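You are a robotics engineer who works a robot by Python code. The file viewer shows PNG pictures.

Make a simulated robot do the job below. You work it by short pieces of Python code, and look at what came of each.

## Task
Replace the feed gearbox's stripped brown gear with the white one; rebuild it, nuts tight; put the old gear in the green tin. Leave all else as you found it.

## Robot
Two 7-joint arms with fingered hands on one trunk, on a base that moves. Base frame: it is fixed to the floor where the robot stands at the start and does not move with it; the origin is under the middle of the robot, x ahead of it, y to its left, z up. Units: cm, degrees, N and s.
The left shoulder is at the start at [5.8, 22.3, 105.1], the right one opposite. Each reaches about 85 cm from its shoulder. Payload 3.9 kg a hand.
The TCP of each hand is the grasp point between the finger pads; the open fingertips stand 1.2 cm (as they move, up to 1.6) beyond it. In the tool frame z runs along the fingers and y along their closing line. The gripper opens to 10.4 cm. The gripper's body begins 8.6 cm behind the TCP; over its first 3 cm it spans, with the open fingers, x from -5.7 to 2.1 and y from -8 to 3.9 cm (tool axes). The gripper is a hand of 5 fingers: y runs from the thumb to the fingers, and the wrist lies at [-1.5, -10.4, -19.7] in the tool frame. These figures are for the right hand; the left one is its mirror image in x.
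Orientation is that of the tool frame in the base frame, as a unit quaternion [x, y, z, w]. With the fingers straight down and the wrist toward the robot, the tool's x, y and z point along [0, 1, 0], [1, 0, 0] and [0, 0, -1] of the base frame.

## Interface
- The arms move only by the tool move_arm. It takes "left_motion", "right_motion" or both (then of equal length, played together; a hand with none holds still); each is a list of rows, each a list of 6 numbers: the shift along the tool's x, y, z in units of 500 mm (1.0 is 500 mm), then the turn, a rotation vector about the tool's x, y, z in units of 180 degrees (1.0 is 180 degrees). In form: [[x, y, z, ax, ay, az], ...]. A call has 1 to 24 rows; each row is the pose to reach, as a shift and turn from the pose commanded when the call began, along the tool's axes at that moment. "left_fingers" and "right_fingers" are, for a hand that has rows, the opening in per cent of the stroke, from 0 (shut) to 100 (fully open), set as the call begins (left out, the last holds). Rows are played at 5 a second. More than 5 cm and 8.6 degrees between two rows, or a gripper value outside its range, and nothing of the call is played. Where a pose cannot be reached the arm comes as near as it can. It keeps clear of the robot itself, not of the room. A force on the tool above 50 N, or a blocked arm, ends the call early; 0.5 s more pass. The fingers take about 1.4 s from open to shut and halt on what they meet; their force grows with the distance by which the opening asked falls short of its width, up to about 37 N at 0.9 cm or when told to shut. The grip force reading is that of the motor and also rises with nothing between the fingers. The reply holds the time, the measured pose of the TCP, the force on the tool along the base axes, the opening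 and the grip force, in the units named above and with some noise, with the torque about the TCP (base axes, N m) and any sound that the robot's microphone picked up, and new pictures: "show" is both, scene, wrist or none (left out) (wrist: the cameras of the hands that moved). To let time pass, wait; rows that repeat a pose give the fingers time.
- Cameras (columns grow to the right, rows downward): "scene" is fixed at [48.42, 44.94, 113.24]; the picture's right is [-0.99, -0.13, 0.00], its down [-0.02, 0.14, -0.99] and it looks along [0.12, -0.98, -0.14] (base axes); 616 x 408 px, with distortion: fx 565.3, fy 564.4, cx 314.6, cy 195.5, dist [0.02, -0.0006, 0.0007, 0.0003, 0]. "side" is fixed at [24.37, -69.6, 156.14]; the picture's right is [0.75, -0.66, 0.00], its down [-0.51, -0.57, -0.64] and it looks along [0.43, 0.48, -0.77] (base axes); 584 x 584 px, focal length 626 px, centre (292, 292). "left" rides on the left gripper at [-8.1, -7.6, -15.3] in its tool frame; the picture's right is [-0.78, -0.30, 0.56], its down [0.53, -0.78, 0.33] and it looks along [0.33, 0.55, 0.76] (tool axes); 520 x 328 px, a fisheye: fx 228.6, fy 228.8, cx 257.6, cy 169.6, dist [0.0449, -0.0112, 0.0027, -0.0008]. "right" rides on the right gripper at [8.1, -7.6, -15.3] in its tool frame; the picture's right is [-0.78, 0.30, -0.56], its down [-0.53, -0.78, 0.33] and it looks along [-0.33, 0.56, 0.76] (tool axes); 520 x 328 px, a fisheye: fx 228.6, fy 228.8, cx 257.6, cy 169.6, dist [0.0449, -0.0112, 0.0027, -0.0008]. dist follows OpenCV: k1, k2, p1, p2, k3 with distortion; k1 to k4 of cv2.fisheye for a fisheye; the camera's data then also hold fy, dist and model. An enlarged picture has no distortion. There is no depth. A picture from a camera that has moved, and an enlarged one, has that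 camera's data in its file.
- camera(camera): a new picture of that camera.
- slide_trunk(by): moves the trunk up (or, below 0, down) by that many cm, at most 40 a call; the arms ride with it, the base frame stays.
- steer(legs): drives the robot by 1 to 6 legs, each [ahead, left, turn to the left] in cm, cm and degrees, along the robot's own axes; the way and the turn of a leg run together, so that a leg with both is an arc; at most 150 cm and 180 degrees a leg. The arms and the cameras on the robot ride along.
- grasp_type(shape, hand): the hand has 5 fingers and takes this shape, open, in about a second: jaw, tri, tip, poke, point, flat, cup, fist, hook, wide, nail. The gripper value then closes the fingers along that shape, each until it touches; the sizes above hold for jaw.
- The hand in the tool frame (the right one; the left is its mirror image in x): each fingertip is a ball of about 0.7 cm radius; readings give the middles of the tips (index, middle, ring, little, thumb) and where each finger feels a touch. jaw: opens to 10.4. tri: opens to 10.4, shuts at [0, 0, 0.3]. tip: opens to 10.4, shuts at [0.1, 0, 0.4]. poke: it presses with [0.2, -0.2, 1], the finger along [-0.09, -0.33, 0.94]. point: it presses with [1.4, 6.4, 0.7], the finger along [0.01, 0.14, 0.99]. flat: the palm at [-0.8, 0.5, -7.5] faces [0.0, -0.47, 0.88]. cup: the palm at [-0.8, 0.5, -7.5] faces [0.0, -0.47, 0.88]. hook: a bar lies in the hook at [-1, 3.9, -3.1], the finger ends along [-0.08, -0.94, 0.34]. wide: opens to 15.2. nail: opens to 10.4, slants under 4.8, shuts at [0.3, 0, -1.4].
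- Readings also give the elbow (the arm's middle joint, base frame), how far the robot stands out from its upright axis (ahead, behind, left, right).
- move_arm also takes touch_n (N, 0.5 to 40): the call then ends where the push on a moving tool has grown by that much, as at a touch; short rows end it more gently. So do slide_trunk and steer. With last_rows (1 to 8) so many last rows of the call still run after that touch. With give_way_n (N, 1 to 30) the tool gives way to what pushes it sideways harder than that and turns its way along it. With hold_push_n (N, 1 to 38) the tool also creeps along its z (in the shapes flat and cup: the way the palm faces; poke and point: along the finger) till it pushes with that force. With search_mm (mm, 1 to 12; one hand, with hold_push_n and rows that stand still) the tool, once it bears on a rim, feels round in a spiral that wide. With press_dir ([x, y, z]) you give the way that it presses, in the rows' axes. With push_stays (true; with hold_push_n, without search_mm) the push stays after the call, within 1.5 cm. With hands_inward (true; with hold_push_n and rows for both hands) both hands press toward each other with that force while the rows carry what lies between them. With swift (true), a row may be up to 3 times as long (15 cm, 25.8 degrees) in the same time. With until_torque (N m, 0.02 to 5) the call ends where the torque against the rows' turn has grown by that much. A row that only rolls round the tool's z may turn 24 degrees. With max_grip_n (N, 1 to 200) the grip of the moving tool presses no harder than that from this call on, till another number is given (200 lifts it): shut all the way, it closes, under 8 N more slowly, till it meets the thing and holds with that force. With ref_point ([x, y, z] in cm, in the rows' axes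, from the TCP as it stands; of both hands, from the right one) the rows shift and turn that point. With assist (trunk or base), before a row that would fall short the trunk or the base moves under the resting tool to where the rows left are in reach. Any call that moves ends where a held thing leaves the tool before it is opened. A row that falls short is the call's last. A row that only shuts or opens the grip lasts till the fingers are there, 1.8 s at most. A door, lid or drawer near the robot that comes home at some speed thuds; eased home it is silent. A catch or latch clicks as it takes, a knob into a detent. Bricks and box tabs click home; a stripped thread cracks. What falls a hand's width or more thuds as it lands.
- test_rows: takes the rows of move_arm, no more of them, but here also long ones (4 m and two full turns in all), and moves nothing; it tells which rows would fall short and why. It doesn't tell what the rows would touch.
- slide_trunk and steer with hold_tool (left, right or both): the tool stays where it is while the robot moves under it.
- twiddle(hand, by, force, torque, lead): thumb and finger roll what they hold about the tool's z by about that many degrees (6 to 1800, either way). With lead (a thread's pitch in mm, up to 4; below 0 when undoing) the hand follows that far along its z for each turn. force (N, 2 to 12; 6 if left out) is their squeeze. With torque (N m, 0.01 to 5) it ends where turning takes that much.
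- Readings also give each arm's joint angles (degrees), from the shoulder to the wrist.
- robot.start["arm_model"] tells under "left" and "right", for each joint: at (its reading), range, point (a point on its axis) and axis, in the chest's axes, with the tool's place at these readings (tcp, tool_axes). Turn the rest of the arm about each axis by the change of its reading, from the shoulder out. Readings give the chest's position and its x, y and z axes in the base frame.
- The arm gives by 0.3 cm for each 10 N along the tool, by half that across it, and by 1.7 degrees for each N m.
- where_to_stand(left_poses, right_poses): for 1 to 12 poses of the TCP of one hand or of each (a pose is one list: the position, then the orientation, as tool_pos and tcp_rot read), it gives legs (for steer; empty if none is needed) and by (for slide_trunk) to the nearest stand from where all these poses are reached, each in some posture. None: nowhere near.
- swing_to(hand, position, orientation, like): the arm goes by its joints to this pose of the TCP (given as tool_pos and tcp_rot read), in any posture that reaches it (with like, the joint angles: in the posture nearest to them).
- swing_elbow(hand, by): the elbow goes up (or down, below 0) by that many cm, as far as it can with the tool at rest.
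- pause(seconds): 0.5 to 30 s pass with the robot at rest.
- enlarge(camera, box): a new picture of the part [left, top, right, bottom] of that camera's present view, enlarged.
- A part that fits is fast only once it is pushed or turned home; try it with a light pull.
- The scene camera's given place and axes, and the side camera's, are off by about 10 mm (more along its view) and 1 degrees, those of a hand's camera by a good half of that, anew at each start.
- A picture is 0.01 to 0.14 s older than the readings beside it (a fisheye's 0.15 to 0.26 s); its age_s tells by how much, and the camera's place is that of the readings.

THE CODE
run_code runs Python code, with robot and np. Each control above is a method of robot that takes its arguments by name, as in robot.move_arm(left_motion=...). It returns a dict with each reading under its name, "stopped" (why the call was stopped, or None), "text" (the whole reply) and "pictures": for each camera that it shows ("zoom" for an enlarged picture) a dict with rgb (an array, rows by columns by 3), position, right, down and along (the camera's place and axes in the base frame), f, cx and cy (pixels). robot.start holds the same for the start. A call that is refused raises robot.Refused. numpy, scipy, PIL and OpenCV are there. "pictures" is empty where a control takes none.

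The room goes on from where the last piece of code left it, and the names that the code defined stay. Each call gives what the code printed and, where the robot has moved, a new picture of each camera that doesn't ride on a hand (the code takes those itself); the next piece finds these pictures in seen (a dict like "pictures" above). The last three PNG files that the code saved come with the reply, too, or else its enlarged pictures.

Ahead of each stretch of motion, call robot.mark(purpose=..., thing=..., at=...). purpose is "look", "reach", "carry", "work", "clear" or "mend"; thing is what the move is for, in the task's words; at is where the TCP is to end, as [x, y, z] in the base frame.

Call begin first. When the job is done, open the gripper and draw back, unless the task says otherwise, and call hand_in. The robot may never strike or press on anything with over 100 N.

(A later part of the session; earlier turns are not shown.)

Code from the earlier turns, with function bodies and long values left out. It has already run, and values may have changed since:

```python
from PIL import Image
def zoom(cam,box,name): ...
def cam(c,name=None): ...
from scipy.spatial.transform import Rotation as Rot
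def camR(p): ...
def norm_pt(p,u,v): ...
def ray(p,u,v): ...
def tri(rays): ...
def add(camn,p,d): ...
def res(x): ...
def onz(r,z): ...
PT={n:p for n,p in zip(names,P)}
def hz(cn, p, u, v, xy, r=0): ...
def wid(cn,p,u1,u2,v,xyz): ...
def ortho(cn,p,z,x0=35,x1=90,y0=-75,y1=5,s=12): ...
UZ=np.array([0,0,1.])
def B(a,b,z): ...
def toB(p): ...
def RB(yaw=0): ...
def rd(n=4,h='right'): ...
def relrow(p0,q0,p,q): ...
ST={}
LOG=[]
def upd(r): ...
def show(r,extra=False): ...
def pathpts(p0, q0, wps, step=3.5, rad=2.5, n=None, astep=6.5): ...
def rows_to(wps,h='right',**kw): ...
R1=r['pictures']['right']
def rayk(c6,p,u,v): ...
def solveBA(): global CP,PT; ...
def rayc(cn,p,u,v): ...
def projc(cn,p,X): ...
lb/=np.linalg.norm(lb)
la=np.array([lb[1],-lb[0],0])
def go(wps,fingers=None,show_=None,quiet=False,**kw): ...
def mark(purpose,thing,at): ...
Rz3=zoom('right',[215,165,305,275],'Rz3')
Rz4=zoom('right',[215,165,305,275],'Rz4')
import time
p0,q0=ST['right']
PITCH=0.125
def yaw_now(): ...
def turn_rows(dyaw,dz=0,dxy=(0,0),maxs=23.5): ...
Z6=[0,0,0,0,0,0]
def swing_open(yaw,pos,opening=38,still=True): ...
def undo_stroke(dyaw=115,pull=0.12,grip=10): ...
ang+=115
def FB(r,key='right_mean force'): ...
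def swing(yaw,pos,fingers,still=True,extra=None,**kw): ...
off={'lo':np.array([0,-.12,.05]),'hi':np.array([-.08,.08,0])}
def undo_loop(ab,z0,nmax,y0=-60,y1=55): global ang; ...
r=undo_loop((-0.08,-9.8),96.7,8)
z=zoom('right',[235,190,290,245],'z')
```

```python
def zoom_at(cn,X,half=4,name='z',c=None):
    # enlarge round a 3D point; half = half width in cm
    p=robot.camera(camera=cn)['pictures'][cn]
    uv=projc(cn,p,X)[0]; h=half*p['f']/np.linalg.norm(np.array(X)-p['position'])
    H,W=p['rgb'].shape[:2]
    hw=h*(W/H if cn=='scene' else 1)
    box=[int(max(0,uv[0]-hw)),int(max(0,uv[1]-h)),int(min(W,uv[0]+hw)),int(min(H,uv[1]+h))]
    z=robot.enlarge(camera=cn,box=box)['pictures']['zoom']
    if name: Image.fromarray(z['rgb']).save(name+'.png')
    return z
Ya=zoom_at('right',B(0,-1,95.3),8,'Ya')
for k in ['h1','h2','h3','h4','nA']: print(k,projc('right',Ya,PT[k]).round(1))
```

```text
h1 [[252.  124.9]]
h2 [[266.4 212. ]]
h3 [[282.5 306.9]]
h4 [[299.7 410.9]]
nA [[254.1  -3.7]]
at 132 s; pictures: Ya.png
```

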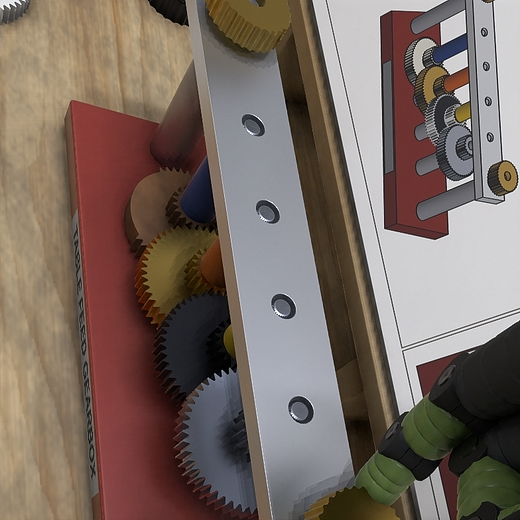

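```python
def roll(dyaw,fingers,dB=(0,0,0),pull=0,still=True,**kw):
    p0,q0=ST['right']; d=q0.inv().apply(dB[0]*la+dB[1]*lb+dB[2]*UZ)
    rows=([Z6] if still else [])+turn_rows(dyaw,dz=-d[2],dxy=d[:2])
    if pull:
        l=list(rows[-1]); l[2]-=pull/50; rows+=[l,l,l]
    if fingers is not None: kw['right_fingers']=fingers
    return upd(robot.move_arm(right_motion=rows,**kw))
def undo_loop(ab,nmax,corr=(0,0,0),sw=115,y0=-60,eff=0.92):
    global ang
    corr=np.array(corr,float)
    for i in range(nmax):
        r=roll(y0-yaw_now(),38,dB=corr+[0,0,-0.2]); lo=toB(ST['right'][0])
        if r['stopped']: show(r); return r
        r=roll(sw,0,dB=(0,0,eff*PITCH*sw/360),pull=0.2,max_grip_n=9); ang+=sw
        hi=toB(ST['right'][0]); F=FB(r); ft=np.array(r['right_fingertips'])
        e=(lo[:2]+hi[:2])/2-ab
        corr=np.r_[-0.5*e*(np.abs(e)>0.05),0]
        print(ang,'lo',lo.round(2),'hi',hi.round(2),'F',F.round(1),'w',r['right_gripper_width'],'mid',((ft[0]+ft[4])/2).round(2),r['stopped'])
        if r['stopped'] or F[2]>-1.5: return r
    return r
r=undo_loop(np.array([0,-9.8]),9,corr=(0.1,0.08,-0.05))
z=zoom('right',[235,190,290,245],'z'); s9=zoom('scene',[262,180,365,249],'s9')
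```

```text
1550 lo [-0.13 -9.71 97.35] hi [-0.1  -9.79 97.34] F [ 2.1  1.1 -0.7] w 2.34 mid [-0.02 -0.03  0.36] None
z (520, 520, 3) {'position': array([ 51.49, -45.25, 112.6 ]), 'right': array([ 0.7296, -0.3869,  0.5639]), 'down': array([-0.2303, -0.9154, -0.3301]), 'along': array([ 0.6439,  0.1109, -0.757 ]), 'f': 1939.9, 'cx': 216.3, 'cy': -158.8, 'age_s': 0.165}
s9 (411, 616, 3) {'position': array([ 48.42,  44.94, 113.24]), 'right': array([-0.992 , -0.1263,  0.    ]), 'down': array([-0.0181,  0.1424, -0.9896]), 'along': array([ 0.125 , -0.9817, -0.1435]), 'f': 3358.3, 'cx': 314.3, 'cy': 92.3, 'age_s': 0.029}
at 138 s; pictures: scene, side, z.png, s9.png
```

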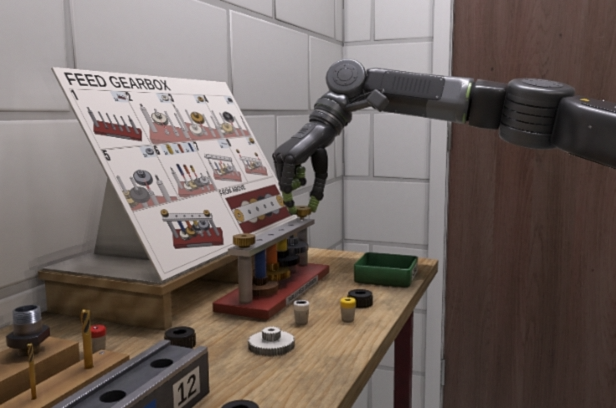

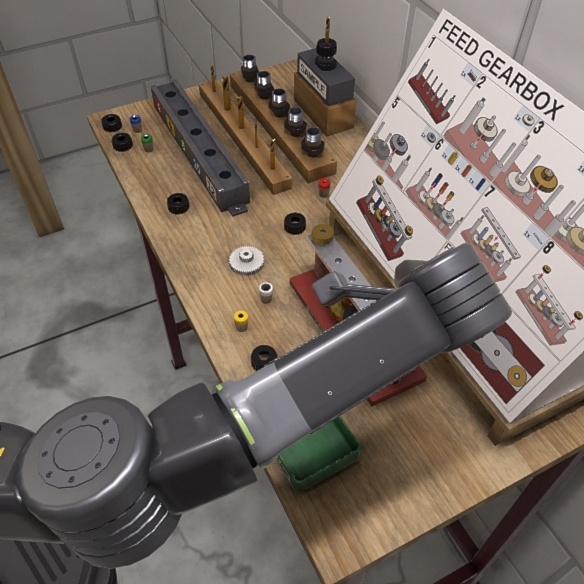

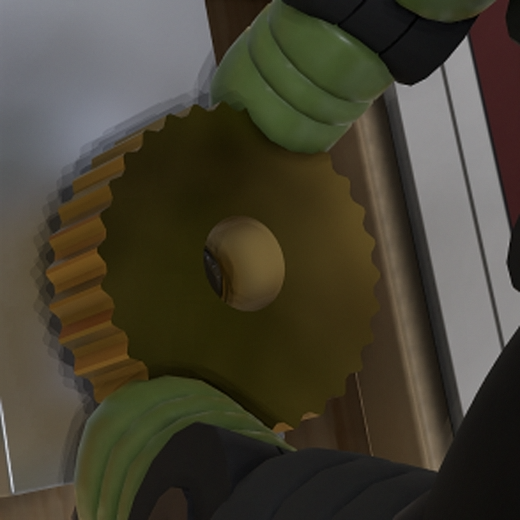

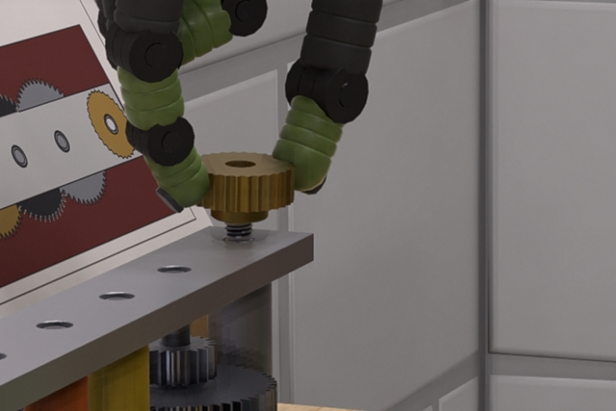

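```python
ZT=86.2
NB_PARK=(-16,14.3); NA_PARK=(-16,28.3)
mark('carry','near nut of the gearbox',B(*NB_PARK,87.65))
p0,q0=ST['right']
r=go([(p0+[0,0,1.3],q0)],n=3,touch_n=6)
if not r['stopped']:
    r=go([(p0+[0,0,4],q0),B(-12,8,100),B(*NB_PARK,94),B(*NB_PARK,88.7)],rad=4,step=3.2)
    z=zoom('right',[225,180,295,260],'z'); z2=zoom_at('scene',B(*NB_PARK,88),4,'z2')
```

```text
t 139.6 stop: None | B [-0.19 -9.77 98.86] rot [-0.4 -0.2 55. ] F [ 1.2 -0.3 -0.6] T [0.05, -0.01, 0.0] w 2.31 g 8.2
    {'right_touch': [[0.02, 1.34, 0.42], None, None, None, [0.04, -1.54, 0.24]], "right joints allow a turn about the tool's z of": [130.0, -10.0]}
t 143.9 stop: None | B [-15.97  14.41  88.55] rot [0.1 0.1 0.2] F [-0.2 -0.5  0.3] T [0.02, -0.04, -0.03] w 2.34 g 9.0
    {'right_touch': [[-0.07, 1.3, 0.35], None, None, None, [-0.16, -1.48, 0.3]], "right joints allow a turn about the tool's z of": [40.0, -140.0]}
z (520, 520, 3) {'position': array([ 47.64,  -9.34, 103.79]), 'right': array([ 0.1016, -0.8266,  0.5536]), 'down': array([-0.8824, -0.3319, -0.3336]), 'along': array([ 0.4596, -0.4545, -0.763 ]), 'f': 1397.8, 'cx': 244.2, 'cy': -63.6, 'age_s': 0.16}
at 144 s; pictures: scene, side, z.png, z2.png
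```

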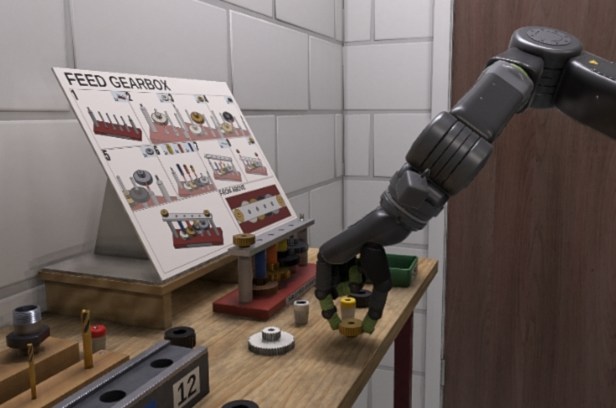

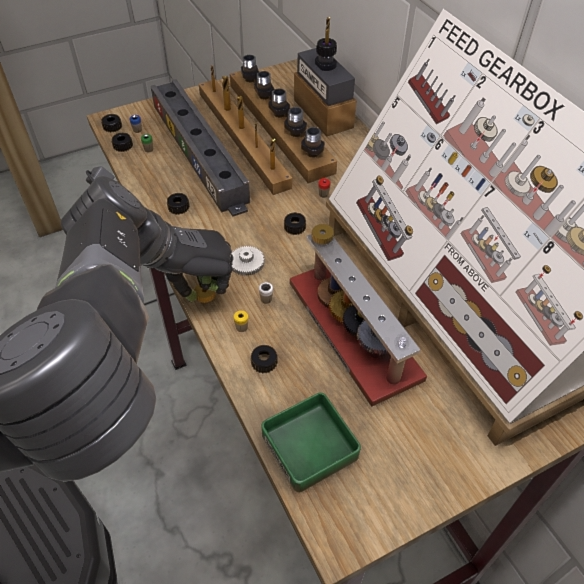

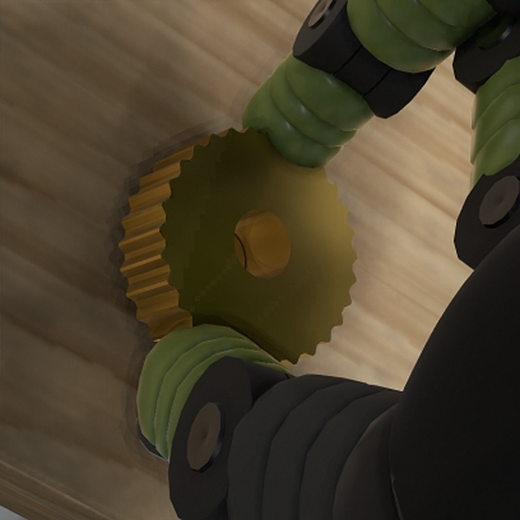

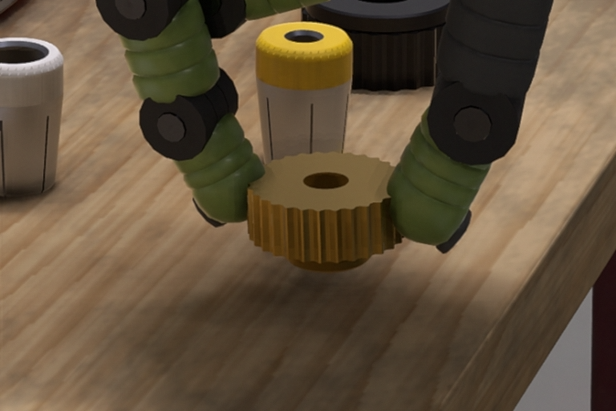

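```python
def down(dz,touch=2.5,step=0.3,dxy=(0,0),**kw):
    p0,q0=ST['right']; n=int(min(24,max(1,np.ceil(abs(dz)/step))))
    rows=[relrow(p0,q0,p0+(dxy[0]*la+dxy[1]*lb)*min(1,(i+1)/max(1,n//3))-UZ*dz*(i+1)/n,q0) for i in range(n)]
    if touch: kw['touch_n']=touch
    r=upd(robot.move_arm(right_motion=rows,**kw)); show(r); return r
def fingers(v,**kw):
    r=upd(robot.move_arm(right_motion=[Z6],right_fingers=v,**kw)); show(r); return r
r=down(1.3,touch=2)
if r['stopped']:
    zpark_nut=ST['right'][0][2]
    mark('clear','near nut of the gearbox',B(*NB_PARK,91))
    r=fingers(42)
    z=zoom('right',[225,180,295,260],'z'); z2=zoom_at('scene',B(*NB_PARK,87.5),4,'z2')
```

```text
t 145.6 stop: stopped in row 5 (right hand): the force on the tool changed by as much as was asked; the commanded pose now lies on the row's line, as far along as the tool got | B [-15.84  14.34  87.64] rot [0.1 0.1 0.2] F [0.1 0.  0.7] T [-0.01, -0.01, 0.0] w 2.35 g 8.9
    {'right_touch': [[0.0, 1.32, 0.46], None, None, None, [-0.09, -1.53, 0.31]], "right joints allow a turn about the tool's z of": [40.0, -140.0], 'stopped in row 5 (right hand)': "the force on the tool changed by as much as was asked; the commanded pose now lies on the row's line, as far along as the tool got"}
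t 147.2 stop: None | B [-15.84  14.34  87.65] rot [0.1 0.1 0.2] F [0.8 0.3 0.2] T [0.02, -0.02, -0.04] w 4.37 g 0.1
    {'right_mean force': [0.08, -0.22, 0.19], "right joints allow a turn about the tool's z of": [40.0, -140.0]}
z (520, 520, 3) {'position': array([ 47.65,  -9.5 , 102.95]), 'right': array([ 0.1035, -0.8258,  0.5544]), 'down': array([-0.882 , -0.3338, -0.3325]), 'along': array([ 0.4596, -0.4546, -0.7629]), 'f': 1397.8, 'cx': 244.2, 'cy': -63.6, 'age_s': 0.179}
at 147 s; pictures: scene, side, z.png, z2.png
```

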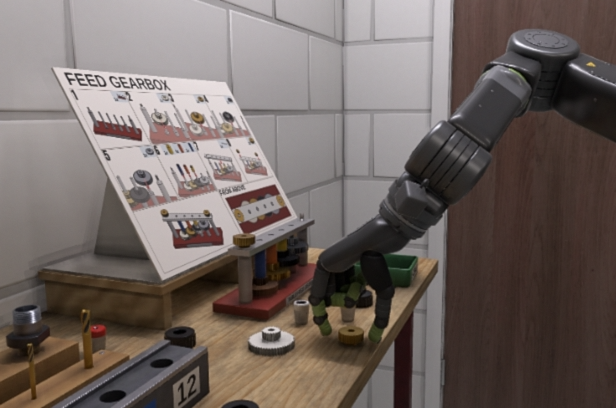

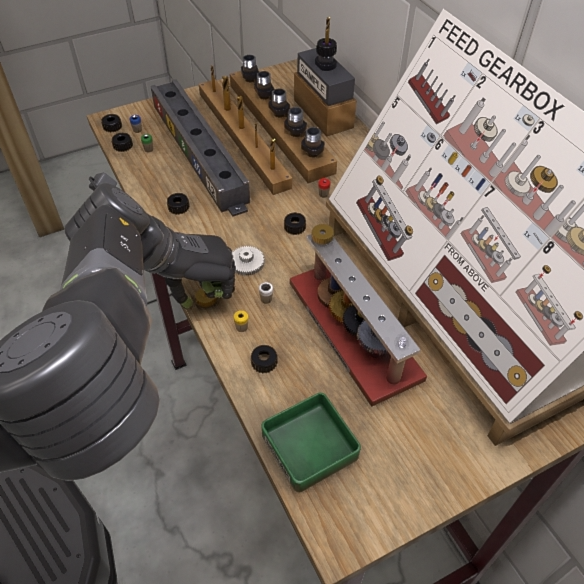

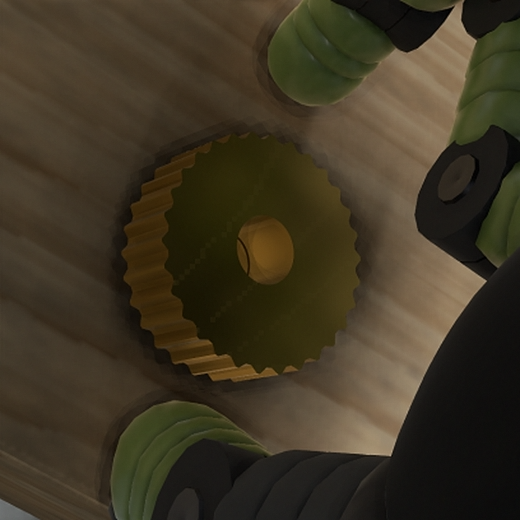

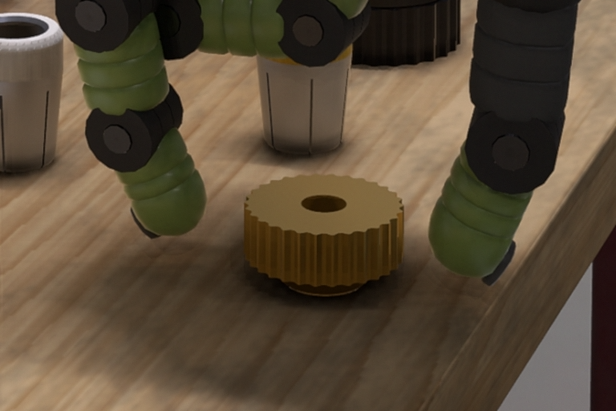

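```python
x,e=tri([rayc('right',z,265,250),rayc('scene',z2,324,203)]); print('nut B parked',toB(x).round(2),np.round(e,2)); nutB_park=toB(x)
p0,q0=ST['right']
t=robot.test_rows(right_motion=[relrow(p0,q0,B(0,9.85,100),RB(-30))]+[relrow(p0,q0,B(0,9.85,96.7),RB(y)) for y in (-50,-55,-60,-65,-70,-30,0,30,50,55,60,65,70,75)]); print(t['text'])
```

```text
nut B parked [-16.15  14.38  87.72] [0.14 0.14]
right hand would fall short: row 1, 2, 3, 4, 5, 6, 7 (row 1: joint 1, 2 at its end (1 is at the shoulder); short by 1.6 cm and 2.0 degrees; another posture of the arm reaches the last pose; with assist the robot looks for a place from which the rows are in reach)
right fingertips at the last pose, as now bent (base frame): [[68.7, -24.9, 96.2], [67.9, -28.2, 101.4], [69.1, -29.2, 102.2], [70.0, -29.9, 102.8], [65.8, -30.0, 96.3]]
at 147 s; pictures: scene, side
```

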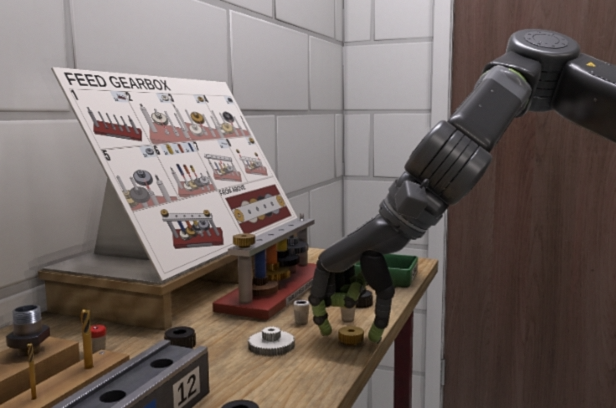

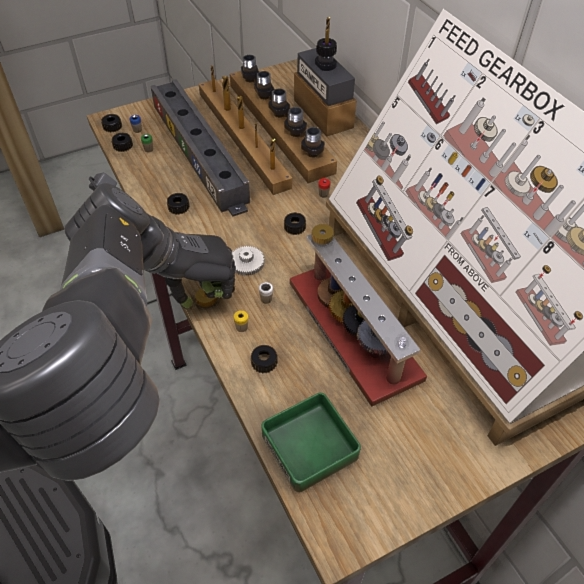

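```python
print(ST['r']['right_joint angles'],ST['r']['right_elbow'])
def test(seq):
    p0,q0=ST['right']
    t=robot.test_rows(right_motion=[relrow(p0,q0,p,RB(y)) for p,y in seq]); print(t['text'].split('\nright fingertips')[0])
test([(B(-16,14.3,95),0),(B(0,9.85,100),0)]+[(B(0,9.85,96.7),y) for y in (0,-5,-10,-15,-20,-25,-30,-35,-40)])
test([(B(-16,14.3,95),0),(B(0,9.85,100),0)]+[(B(0,9.85,96.7),y) for y in (0,30,50,60,70,75,80,85,90,95,100)])
test([(B(-16,14.3,95),0),(B(0,9.85,100),0),(B(0,9.85,96.7),60),(B(0,9.85,100),60),(B(-16,28.3,95),0),(B(-16,28.3,87.6),0)])
test([(B(-16,14.3,95),0),(B(0,5.4,100),0),(B(0,5.4,89),0),(B(0,5.4,100),0),(B(-8,18.4,98),0),(B(-8,18.4,88),0)])
```

```text
[-45.4, 139.5, 51.5, 115.9, 68.0, -63.8, 94.0] [28.17, -42.57, 118.6]
right hand would fall short: row 9, 10, 11 (row 9: joint 1, 2 at its end (1 is at the shoulder); short by 0.1 cm and 3.0 degrees; another posture of the arm reaches the last pose; with assist the robot looks for a place from which the rows are in reach)
right hand would fall short: row 9, 10, 11, 12, 13 (row 9: joint 1, 2 at its end (1 is at the shoulder); short by 0.1 cm and 4.0 degrees; no clear posture reaches the last pose from here; it does with the base 10.0 cm ahead and 0.0 to the left; it does with the tool turned by [-2.0, -30.0, 0.0] degrees about the base axes; with assist the robot looks for a place from which the rows are in reach)
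right hand would fall short: row 5, 6 (row 5: joint 1, 2 at its end (1 is at the shoulder); short by 6.0 cm and 15.0 degrees; another posture of the arm reaches the last pose; with assist the robot looks for a place from which the rows are in reach)
every row is in reach
at 147 s; pictures: scene, side
```

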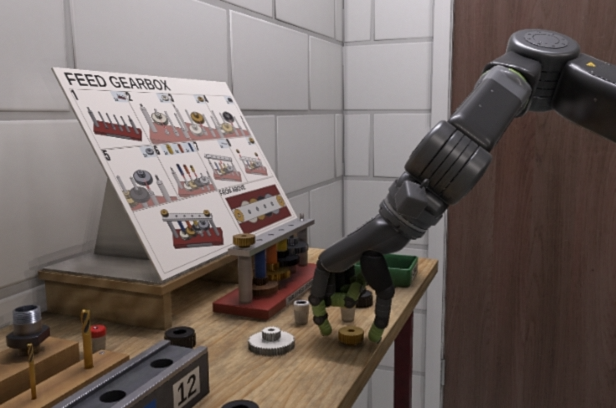

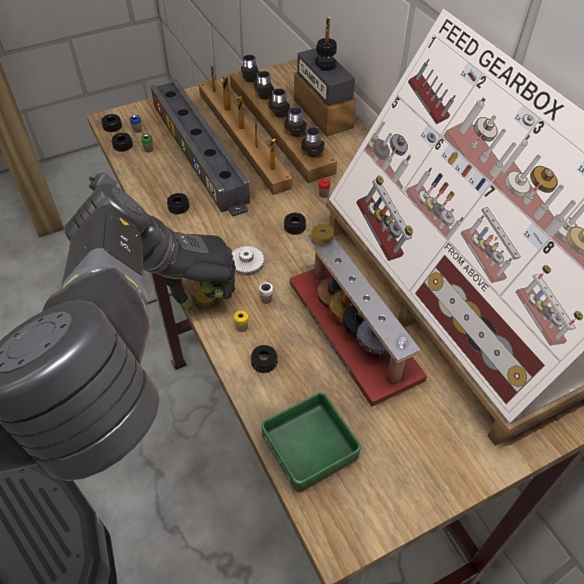

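```python
test([(B(-16,14.3,95),0),(B(0,9.85,100),0),(B(0,9.85,96.7),60),(B(0,9.85,100),60),(B(-16,27.3,95),50),(B(-16,27.3,87.6),50),(B(-16,27.3,87.6),40),(B(-16,27.3,87.6),30),(B(-16,27.3,87.6),20),(B(-16,27.3,87.6),10),(B(-16,27.3,87.6),0)])
test([(B(-16,14.3,95),0),(B(0,1,100),0),(B(-16,20,100),0),(B(-16,20,88.5),0),(B(-16,21,88.5),0),(B(-16,22,88.5),0),(B(-16,23,88.5),0),(B(-16,24,88.5),0),(B(-16,25,88.5),0),(B(-16,26,88.5),0)])
test([(B(-16,14.3,95),0),(B(0,1,100),0),(B(-16,20,95),0),(B(-16,21,95),0),(B(-16,22,95),0),(B(-16,23,95),0),(B(-16,24,95),0)])
```

```text
right hand would fall short: row 9, 10, 11 (row 9: joint 1, 2 at its end (1 is at the shoulder); short by 0.3 cm and 11.0 degrees; another posture of the arm reaches the last pose; with assist the robot looks for a place from which the rows are in reach)
right hand would fall short: row 7, 8, 9, 10 (row 7: joint 1, 2 at its end (1 is at the shoulder); short by 0.8 cm and 0.0 degrees; another posture of the arm reaches the last pose; with assist the robot looks for a place from which the rows are in reach)
right hand would fall short: row 6, 7 (row 6: joint 2 at its end (1 is at the shoulder); short by 0.9 cm and 0.0 degrees; another posture of the arm reaches the last pose; with assist the robot looks for a place from which the rows are in reach)
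at 147 s; pictures: scene, side
```

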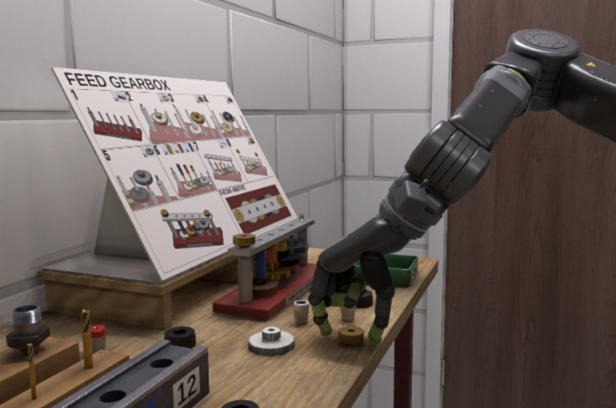

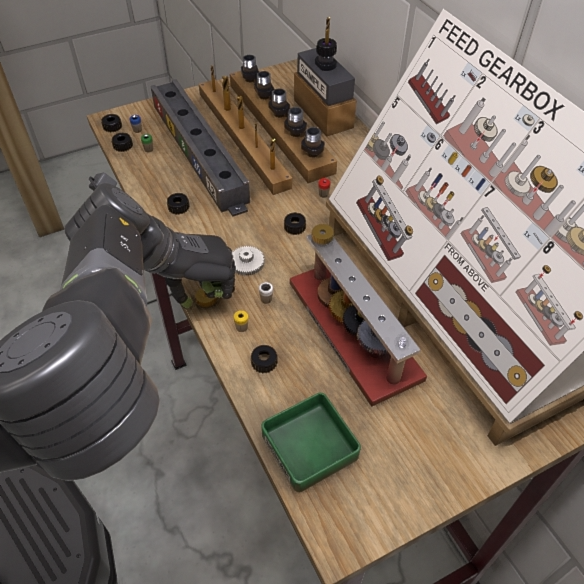

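```python
NA_PARK=(-16.15,27.0)
mark('reach','far nut of the gearbox',B(0.03,9.85,96.7))
p0,q0=ST['right']
r=go([(p0+[0,0,6],RB()),B(-7,12,100.5),B(0.03,9.85,100.5),(B(0.03,9.85,96.7),RB(-20))],rad=3,step=3)
z=zoom('right',[225,180,295,260],'z'); z2=zoom_at('scene',B(0,9.85,97),4.5,'z2')
print(projc('right',z,PT['nA']),projc('scene',z2,PT['nA']))
```

```text
t 150.1 stop: None | B [-0.28  9.78 96.61] rot [ -0.2   0.1 -20.5] F [-1.1  0.2 -0.3] T [0.0, -0.02, -0.01] w 4.36 g 0.0
    {"right joints allow a turn about the tool's z of": [0.0, -90.0]}
z (520, 520, 3) {'position': array([ 65.67, -16.31, 111.75]), 'right': array([-0.1923, -0.8056,  0.5604]), 'down': array([-0.9446, -0.0028, -0.3283]), 'along': array([ 0.2661, -0.5925, -0.7603]), 'f': 1397.8, 'cx': 244.2, 'cy': -63.6, 'age_s': 0.17}
[[276.93007786 228.0363436 ]] [[310.43345007 215.56951238]]
at 150 s; pictures: scene, side, z.png, z2.png
```

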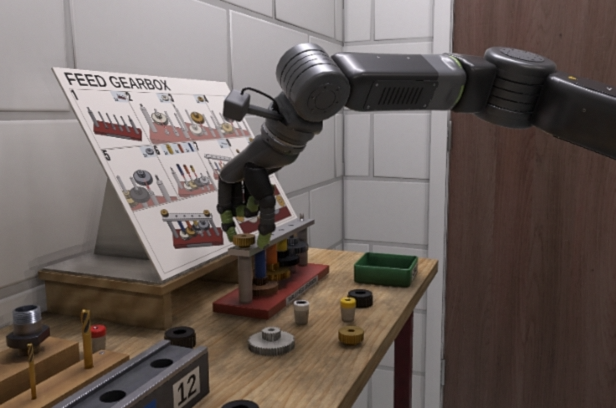

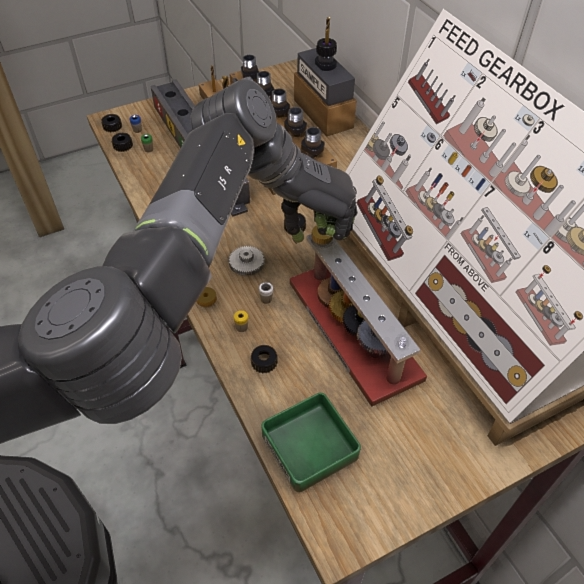

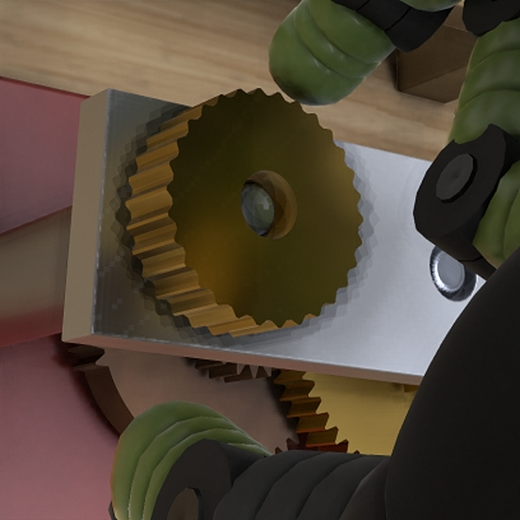

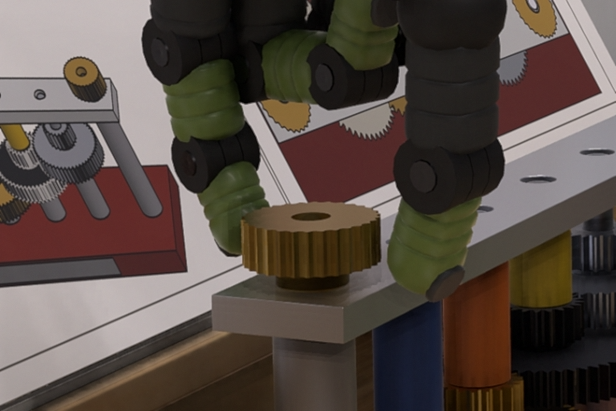

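```python
# nominal mount, from the start data
_p=np.array(LOG[0]['right_tool_pos']); _q=Rot.from_quat(LOG[0]['right_tcp_rot']); _c=robot.start['pictures']['right']
MP=_q.inv().apply(np.array(_c['position'])-_p); MR=_q.inv()*Rot.from_matrix(camR(_c)); print(MP)
def tcp_of(pic):
    q=Rot.from_matrix(camR(pic))*MR.inv(); return np.array(pic['position'])-q.apply(MP),q
def rel(pic,u,v,zw):
    # point at world height zw: its bench position (by readings) and its offset from the TCP
    X=onz(rayc('right',pic,u,v),zw); p,q=tcp_of(pic)
    return toB(X),toB(X)-toB(p),q.inv().apply(X-p)
print(toB(tcp_of(z)[0]), [x.round(2) for x in rel(z,269,204,96.8)])
print([x.round(2) for x in rel(z,452,273,95.3)])
# fingertips in scene picture against readings
p,q=ST['right']; ft=np.array(ST['r']['right_fingertips'])
print(projc('scene',z2,[p+q.apply(ft[0]),p+q.apply(ft[4])]), projc('right',z,[p+q.apply(ft[0]),p+q.apply(ft[4])]))
```

```text
[  8.10148357  -7.64148357 -15.17776311]
[-0.11007311  9.88675678 96.58542658] [array([ 0.28,  9.97, 96.8 ]), array([0.39, 0.09, 0.21]), array([ 0.22,  0.34, -0.22])]
[array([ 0.2 ,  5.57, 95.3 ]), array([ 0.31, -4.31, -1.29]), array([-3.93,  1.8 ,  1.3 ])]
[[238.87934539 226.30690259]
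 [418.33989866 256.33135387]] [[318.96876503  73.58330462]
 [181.85320746 489.26000219]]
at 150 s; pictures: none, as the robot has not moved
```

```python
def shift(da=0,db=0,dz=0,n=1,dyaw=0,**kw):
    p0,q0=ST['right']; q1=Rot.from_rotvec([0,0,np.radians(dyaw)])*q0
    rv=(q0.inv()*q1).as_rotvec()
    rows=[relrow(p0,q0,p0+(da*la+db*lb+dz*UZ)*(i+1)/n,q0*Rot.from_rotvec(rv*(i+1)/n)) for i in range(n)]
    r=upd(robot.move_arm(right_motion=rows,**kw)); show(r); return r
r=shift(0.33,0.05,0.08,right_fingers=38)
mark('work','far nut of the gearbox',B(0.03,9.85,97.3))
ang=0
r=roll(85,0,dB=(0,0,0.03),max_grip_n=16,until_torque=0.7); show(r); ang=85
z=zoom('right',[225,180,295,260],'z'); z2=zoom_at('scene',B(0,9.85,97),4.5,'z2')
```

```text
t 150.8 stop: None | B [ 0.3   9.74 96.71] rot [ -0.3   0.2 -20.5] F [ 0.7 -0.1 -0.8] T [0.0, 0.02, 0.01] w 3.95 g 0.1
    {"right joints allow a turn about the tool's z of": [0.0, -90.0]}
t 153.1 stop: None | B [ 0.31  9.76 96.75] rot [-0.1 -0.1 64.9] F [1.1 0.9 0.3] T [-0.01, 0.02, -0.03] w 2.25 g 16.2
    {'right_touch': [[0.1, 1.34, 0.42], None, None, None, [-0.02, -1.34, 0.34]], "right joints allow a turn about the tool's z of": [80.0, 0.0]}
z (520, 520, 3) {'position': array([ 56.48, -28.36, 112.07]), 'right': array([ 0.7876, -0.2596,  0.5589]), 'down': array([-0.0734, -0.94  , -0.3331]), 'along': array([ 0.6118,  0.2214, -0.7593]), 'f': 1397.8, 'cx': 244.2, 'cy': -63.6, 'age_s': 0.181}
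at 153 s; pictures: scene, side, z.png, z2.png
```

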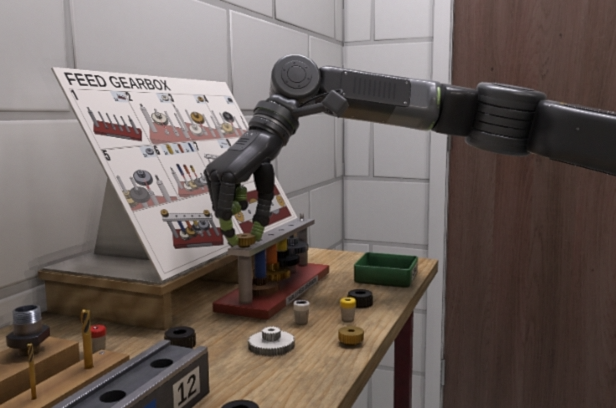

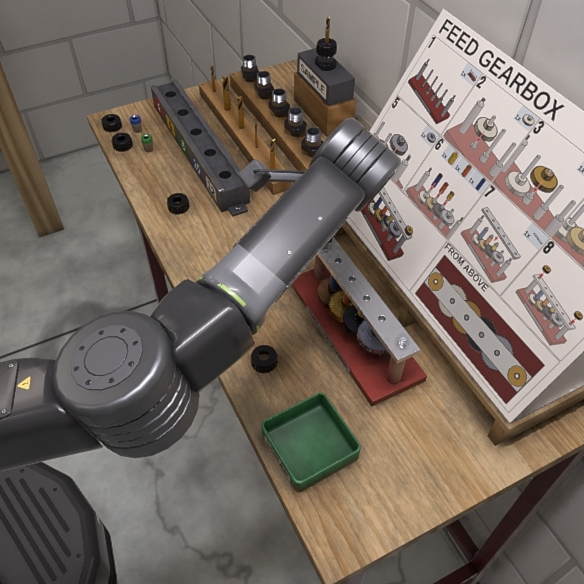

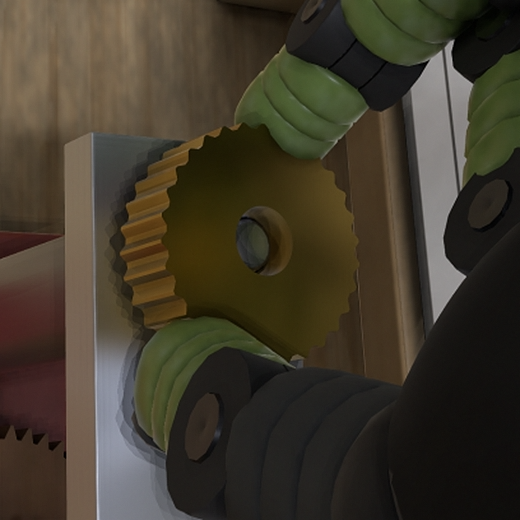

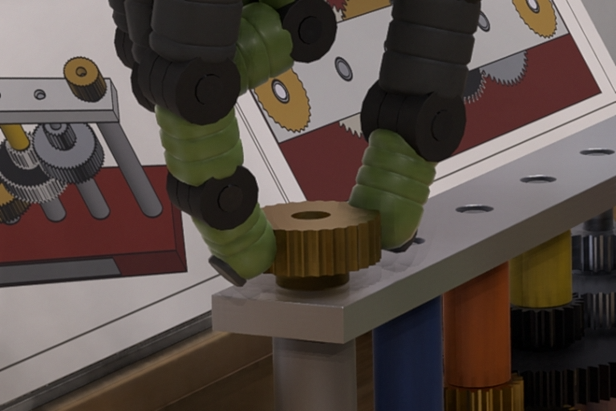

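```python
def undo_loop(nmax,sw,pull_from=1200,eff=0.95,pulled=False):
    global ang
    for i in range(nmax):
        r=roll(-sw,38,dB=(0,0,-0.2 if pulled else 0)); lo=toB(ST['right'][0])
        if r['stopped']: show(r); return r
        pulled=ang+sw>=pull_from
        r=roll(sw,0,dB=(0,0,eff*PITCH*sw/360),pull=0.2 if pulled else 0,max_grip_n=9); ang+=sw
        hi=toB(ST['right'][0]); F=FB(r); ft=np.array(r['right_fingertips'])
        print(ang,'lo',lo.round(2),'hi',hi.round(2),round(yaw_now(),1),'F',F.round(1),'w',r['right_gripper_width'],'mid',((ft[0]+ft[4])/2).round(2),r['stopped'])
        if r['stopped'] or (pulled and F[2]>-1.3): return r
    return r
r=undo_loop(12,85)
z=zoom('right',[225,180,295,260],'z'); z2=zoom_at('scene',B(0,9.85,97),4.5,'z2')
```

```text
170 lo [ 0.21  9.88 96.65] hi [ 0.19  9.93 96.62] 64.8 F [ 0.8  3.2 -0.3] w 2.24 mid [ 0.06 -0.14  0.33] None
255 lo [ 0.26  9.82 96.92] hi [ 0.16  9.98 96.8 ] 64.9 F [-0.1  1.5  0.8] w 2.43 mid [ 0.06 -0.21  0.32] None
340 lo [ 0.22  9.89 96.73] hi [ 0.26  9.82 96.68] 64.8 F [-0.1 -0.2 -1.2] w 2.55 mid [-0.   -0.09  0.35] None
425 lo [ 0.31  9.86 96.94] hi [ 0.21 10.   96.77] 65.0 F [0.1 0.2 1.8] w 2.18 mid [ 0.05 -0.09  0.36] None
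510 lo [ 0.14  9.86 96.82] hi [ 0.13  9.9  96.81] 65.1 F [-3.7  1.  -0.4] w 2.31 mid [ 0.06 -0.16  0.36] None
595 lo [ 0.15  9.92 96.86] hi [ 0.12  9.97 96.8 ] 64.8 F [-1.4  2.4  0.1] w 2.33 mid [ 0.13 -0.2   0.43] None
680 lo [ 0.39  9.87 96.97] hi [ 0.19  9.94 96.95] 64.8 F [-0.4  1.6 -0.7] w 2.08 mid [ 0.02 -0.17  0.36] None
765 lo [ 0.33  9.85 96.95] hi [ 0.24  9.99 97.05] 64.8 F [-1.6  1.  -0.2] w 2.56 mid [ 0.08 -0.19  0.28] None
850 lo [ 0.33  9.97 96.94] hi [ 0.3  10.01 96.93] 64.8 F [-4.   0.3  0.3] w 2.36 mid [ 0.08 -0.08  0.34] None
935 lo [ 0.31  9.94 96.93] hi [ 0.15  9.91 96.99] 65.2 F [-1.8  0.4 -0.3] w 2.41 mid [ 0.09 -0.2   0.33] None
1020 lo [ 0.43  9.91 97.11] hi [ 0.12 10.   97.08] 64.7 F [-2.   1.1 -0.1] w 2.4 mid [ 0.03 -0.2   0.35] None
1105 lo [ 0.19  9.88 97.12] hi [ 0.23  9.92 97.09] 65.0 F [-0.9  1.4  0.6] w 2.13 mid [ 0.07 -0.17  0.32] None
z (520, 520, 3) {'position': array([ 56.55, -28.22, 112.24]), 'right': array([ 0.7863, -0.2564,  0.5621]), 'down': array([-0.0709, -0.9413, -0.3302]), 'along': array([ 0.6138,  0.2198, -0.7583]), 'f': 1397.8, 'cx': 244.2, 'cy': -63.6, 'age_s': 0.187}
at 221 s; pictures: scene, side, z.png, z2.png
```

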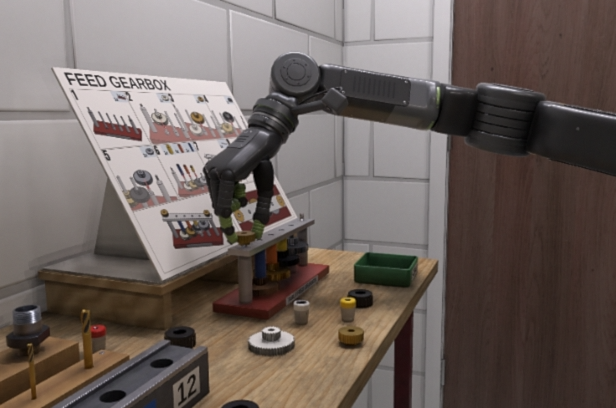

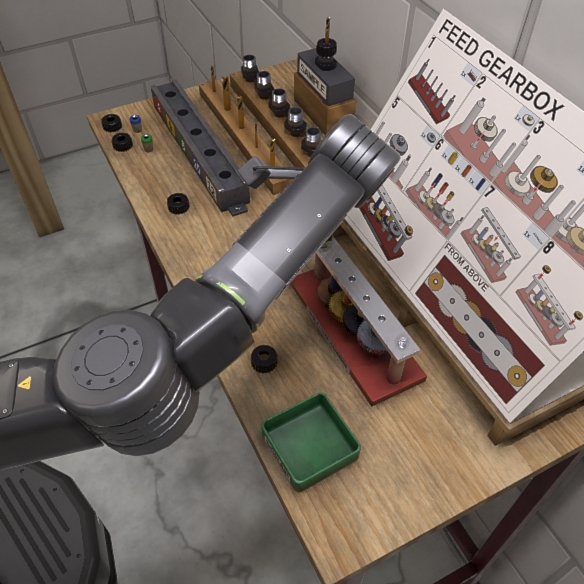

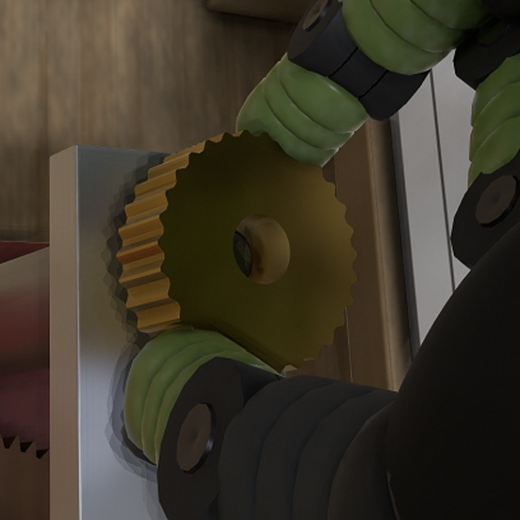

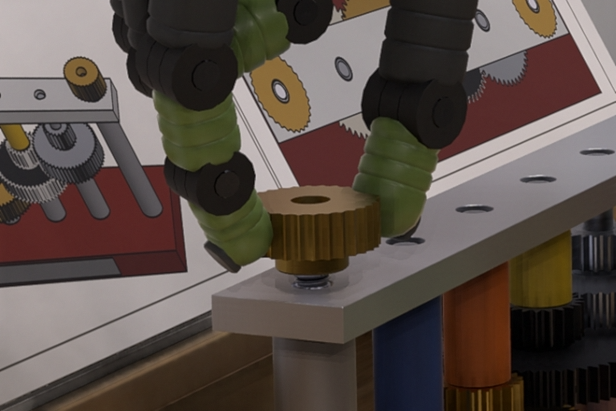

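```python
r=undo_loop(8,85,pull_from=1250)
z=zoom('right',[225,180,295,260],'z'); z2=zoom_at('scene',B(0,9.85,97),4.5,'z2')
def meas(n=10):
    ps=[tcp_of(robot.camera(camera='right')['pictures']['right']) for _ in range(n)]
    p=np.mean([x[0] for x in ps],0); q=Rot.from_quat([x[1].as_quat() for x in ps]).mean()
    ST['right']=(p,q); ST['sd']=np.std([x[0] for x in ps],0)
    return np.r_[toB(p),np.degrees((q*RB().inv()).as_rotvec())].round(2)
t0=time.time(); print(meas(),ST['sd'],time.time()-t0)
```

```text
1190 lo [ 0.2   9.89 97.03] hi [ 0.21  9.92 97.05] 64.8 F [-1.9 -0.1  1.2] w 2.14 mid [ 0.05 -0.05  0.39] None
1275 lo [ 0.14  9.87 97.13] hi [ 0.22  9.92 97.12] 64.7 F [ 0.5  1.5 -2.8] w 2.06 mid [ 0.08 -0.05  0.31] None
1360 lo [ 0.17  9.65 97.29] hi [ 0.13  9.78 97.16] 64.8 F [ 0.5  0.3 -2.5] w 2.35 mid [ 0.08 -0.12  0.34] None
1445 lo [ 0.24  9.81 97.26] hi [ 0.18  9.79 97.28] 64.8 F [-0.   0.  -3.6] w 2.32 mid [ 0.1  -0.03  0.34] None
1530 lo [ 0.32  9.85 97.09] hi [ 0.28  9.99 97.27] 65.1 F [-0.5  0.2 -0.4] w 2.19 mid [ 0.02 -0.25  0.34] None
z (520, 520, 3) {'position': array([ 56.58, -28.29, 112.55]), 'right': array([ 0.7868, -0.2606,  0.5595]), 'down': array([-0.0719, -0.939 , -0.3363]), 'along': array([ 0.6129,  0.2243, -0.7575]), 'f': 1397.8, 'cx': 244.2, 'cy': -63.6, 'age_s': 0.185}
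[ 0.28  9.94 97.41  0.15 -0.31 64.97] [1.42108547e-14 0.00000000e+00 1.42108547e-14] 5.5255513191223145
at 251 s; pictures: scene, side, z.png, z2.png
```

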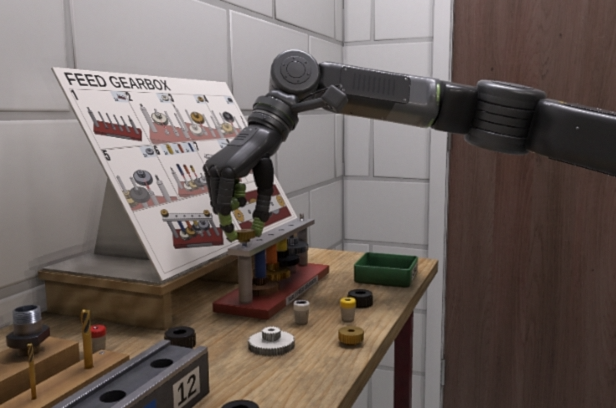

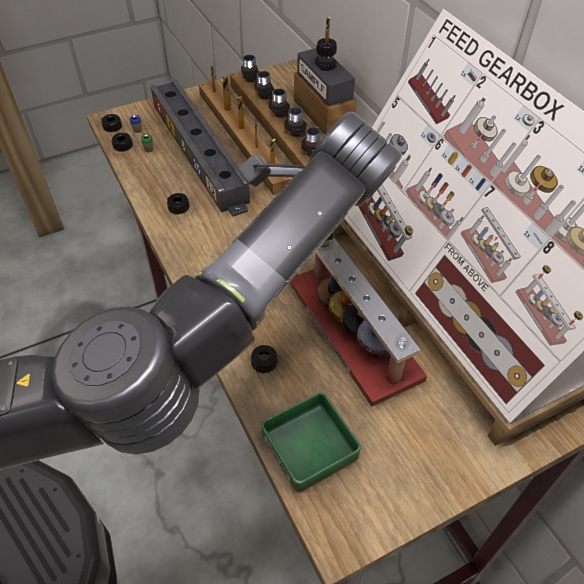

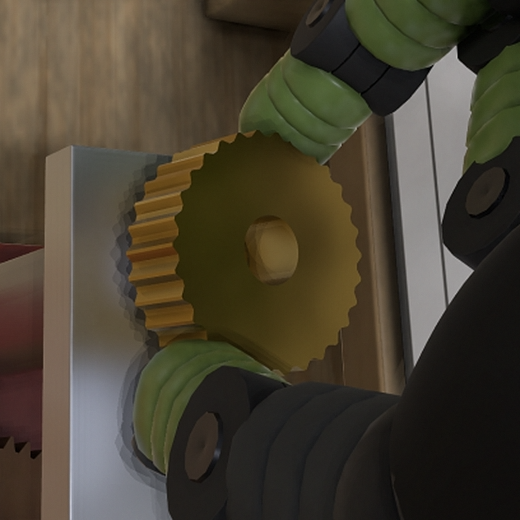

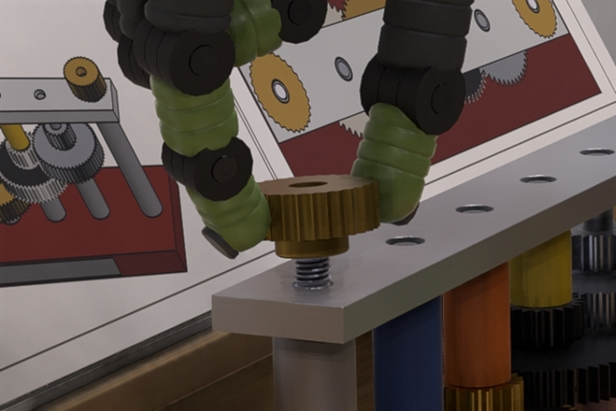

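```python
for pic,t in [(R1,4.5),(Rz3,6.2),(Rz4,73.2)]:
    l=[x for x in LOG if x.get('t')==t][0]
    print((tcp_of(pic)[0]-np.array(l['right_tool_pos'])).round(3), np.degrees((tcp_of(pic)[1]*Rot.from_quat(l['right_tcp_rot']).inv()).as_rotvec()).round(2))
mark('carry','far nut of the gearbox',B(*NA_PARK,87.65))
p0,q0=ST['right']
r=go([(p0+[0,0,1.2],q0)],n=2,touch_n=6)
if not r['stopped']:
    r=go([(p0+[0,0,3.5],q0),B(-12,23,98),B(*NA_PARK,93),(B(*NA_PARK,88.6),RB(45))],rad=4,step=3.2)
    r=down(1.3,touch=2)
    z=zoom('right',[225,180,295,260],'z'); z2=zoom_at('scene',B(*NA_PARK,87.5),4,'z2')
```

```text
[-0.05   0.082  0.025] [-0.04  0.01 -0.1 ]
[-0.033  0.032 -0.01 ] [-0.01 -0.05  0.16]
[0.075 0.108 0.06 ] [0.1  0.12 0.09]
t 251.4 stop: None | B [ 0.25  9.9  98.6 ] rot [-0.1 -0.2 65.1] F [-0.1 -0.   0. ] T [0.02, 0.02, -0.05] w 2.19 g 4.4
    {'right_touch': [[0.06, 1.29, 0.42], None, None, None, [0.08, -1.46, 0.32]], "right joints allow a turn about the tool's z of": [80.0, 0.0]}
t 254.5 stop: None | B [-16.09  27.    88.55] rot [-0.1  0.2 44.6] F [-0.6  0.3 -0.1] T [-0.01, 0.01, -0.02] w 2.37 g 4.0
    {'right_touch': [[-0.01, 1.31, 0.47], None, None, None, [0.19, -1.54, 0.34]], "right joints allow a turn about the tool's z of": [10.0, -40.0]}
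t 255.8 stop: None | B [-16.07  27.02  87.55] rot [-0.1  0.2 44.6] F [0.3 1.2 0.6] T [0.0, 0.02, -0.02] w 2.38 g 3.5
    {'right_touch': [[-0.01, 1.29, 0.39], None, None, None, [0.1, -1.47, 0.25]], "right joints allow a turn about the tool's z of": [10.0, -40.0]}
z (520, 520, 3) {'position': array([ 45.32,  -3.75, 102.62]), 'right': array([ 0.6511, -0.5146,  0.5579]), 'down': array([-0.396 , -0.8575, -0.3287]), 'along': array([ 0.6475, -0.0069, -0.762 ]), 'f': 1397.8, 'cx': 244.2, 'cy': -63.6, 'age_s': 0.18}
at 256 s; pictures: scene, side, z.png, z2.png
```

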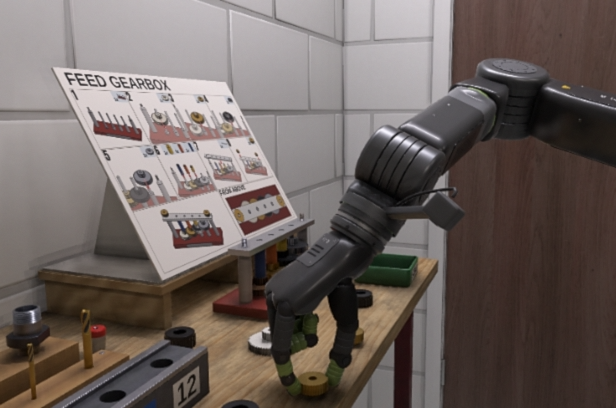

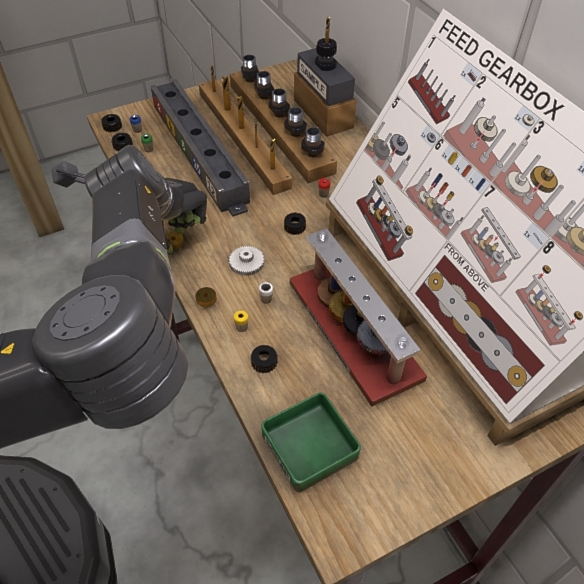

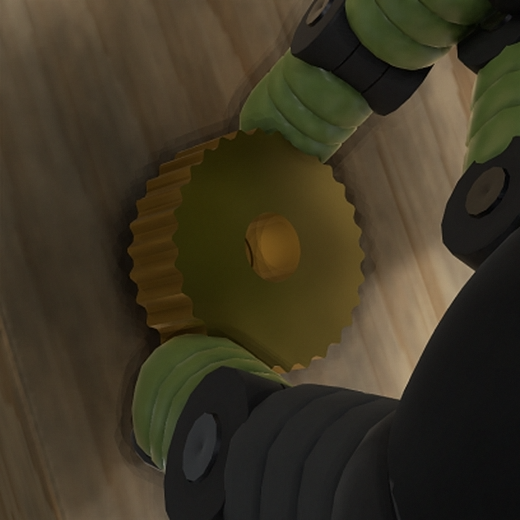

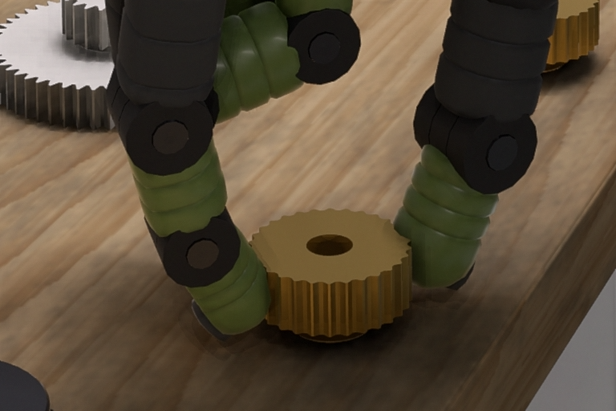

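```python
x,e=tri([rayc('right',z,273,246),rayc('scene',z2,330,244.5)]); print('nut A',toB(x).round(2),np.round(e,2)); print(toB(tcp_of(z)[0]).round(2))
print(toB(onz(rayc('scene',z2,330,244.5),87.7)))
```

```text
nut A [-16.38  26.94  87.74] [0.14 0.14]
[-16.07  27.03  87.42]
[-16.52733831  27.0125362   87.7       ]
at 256 s; pictures: none, as the robot has not moved
```

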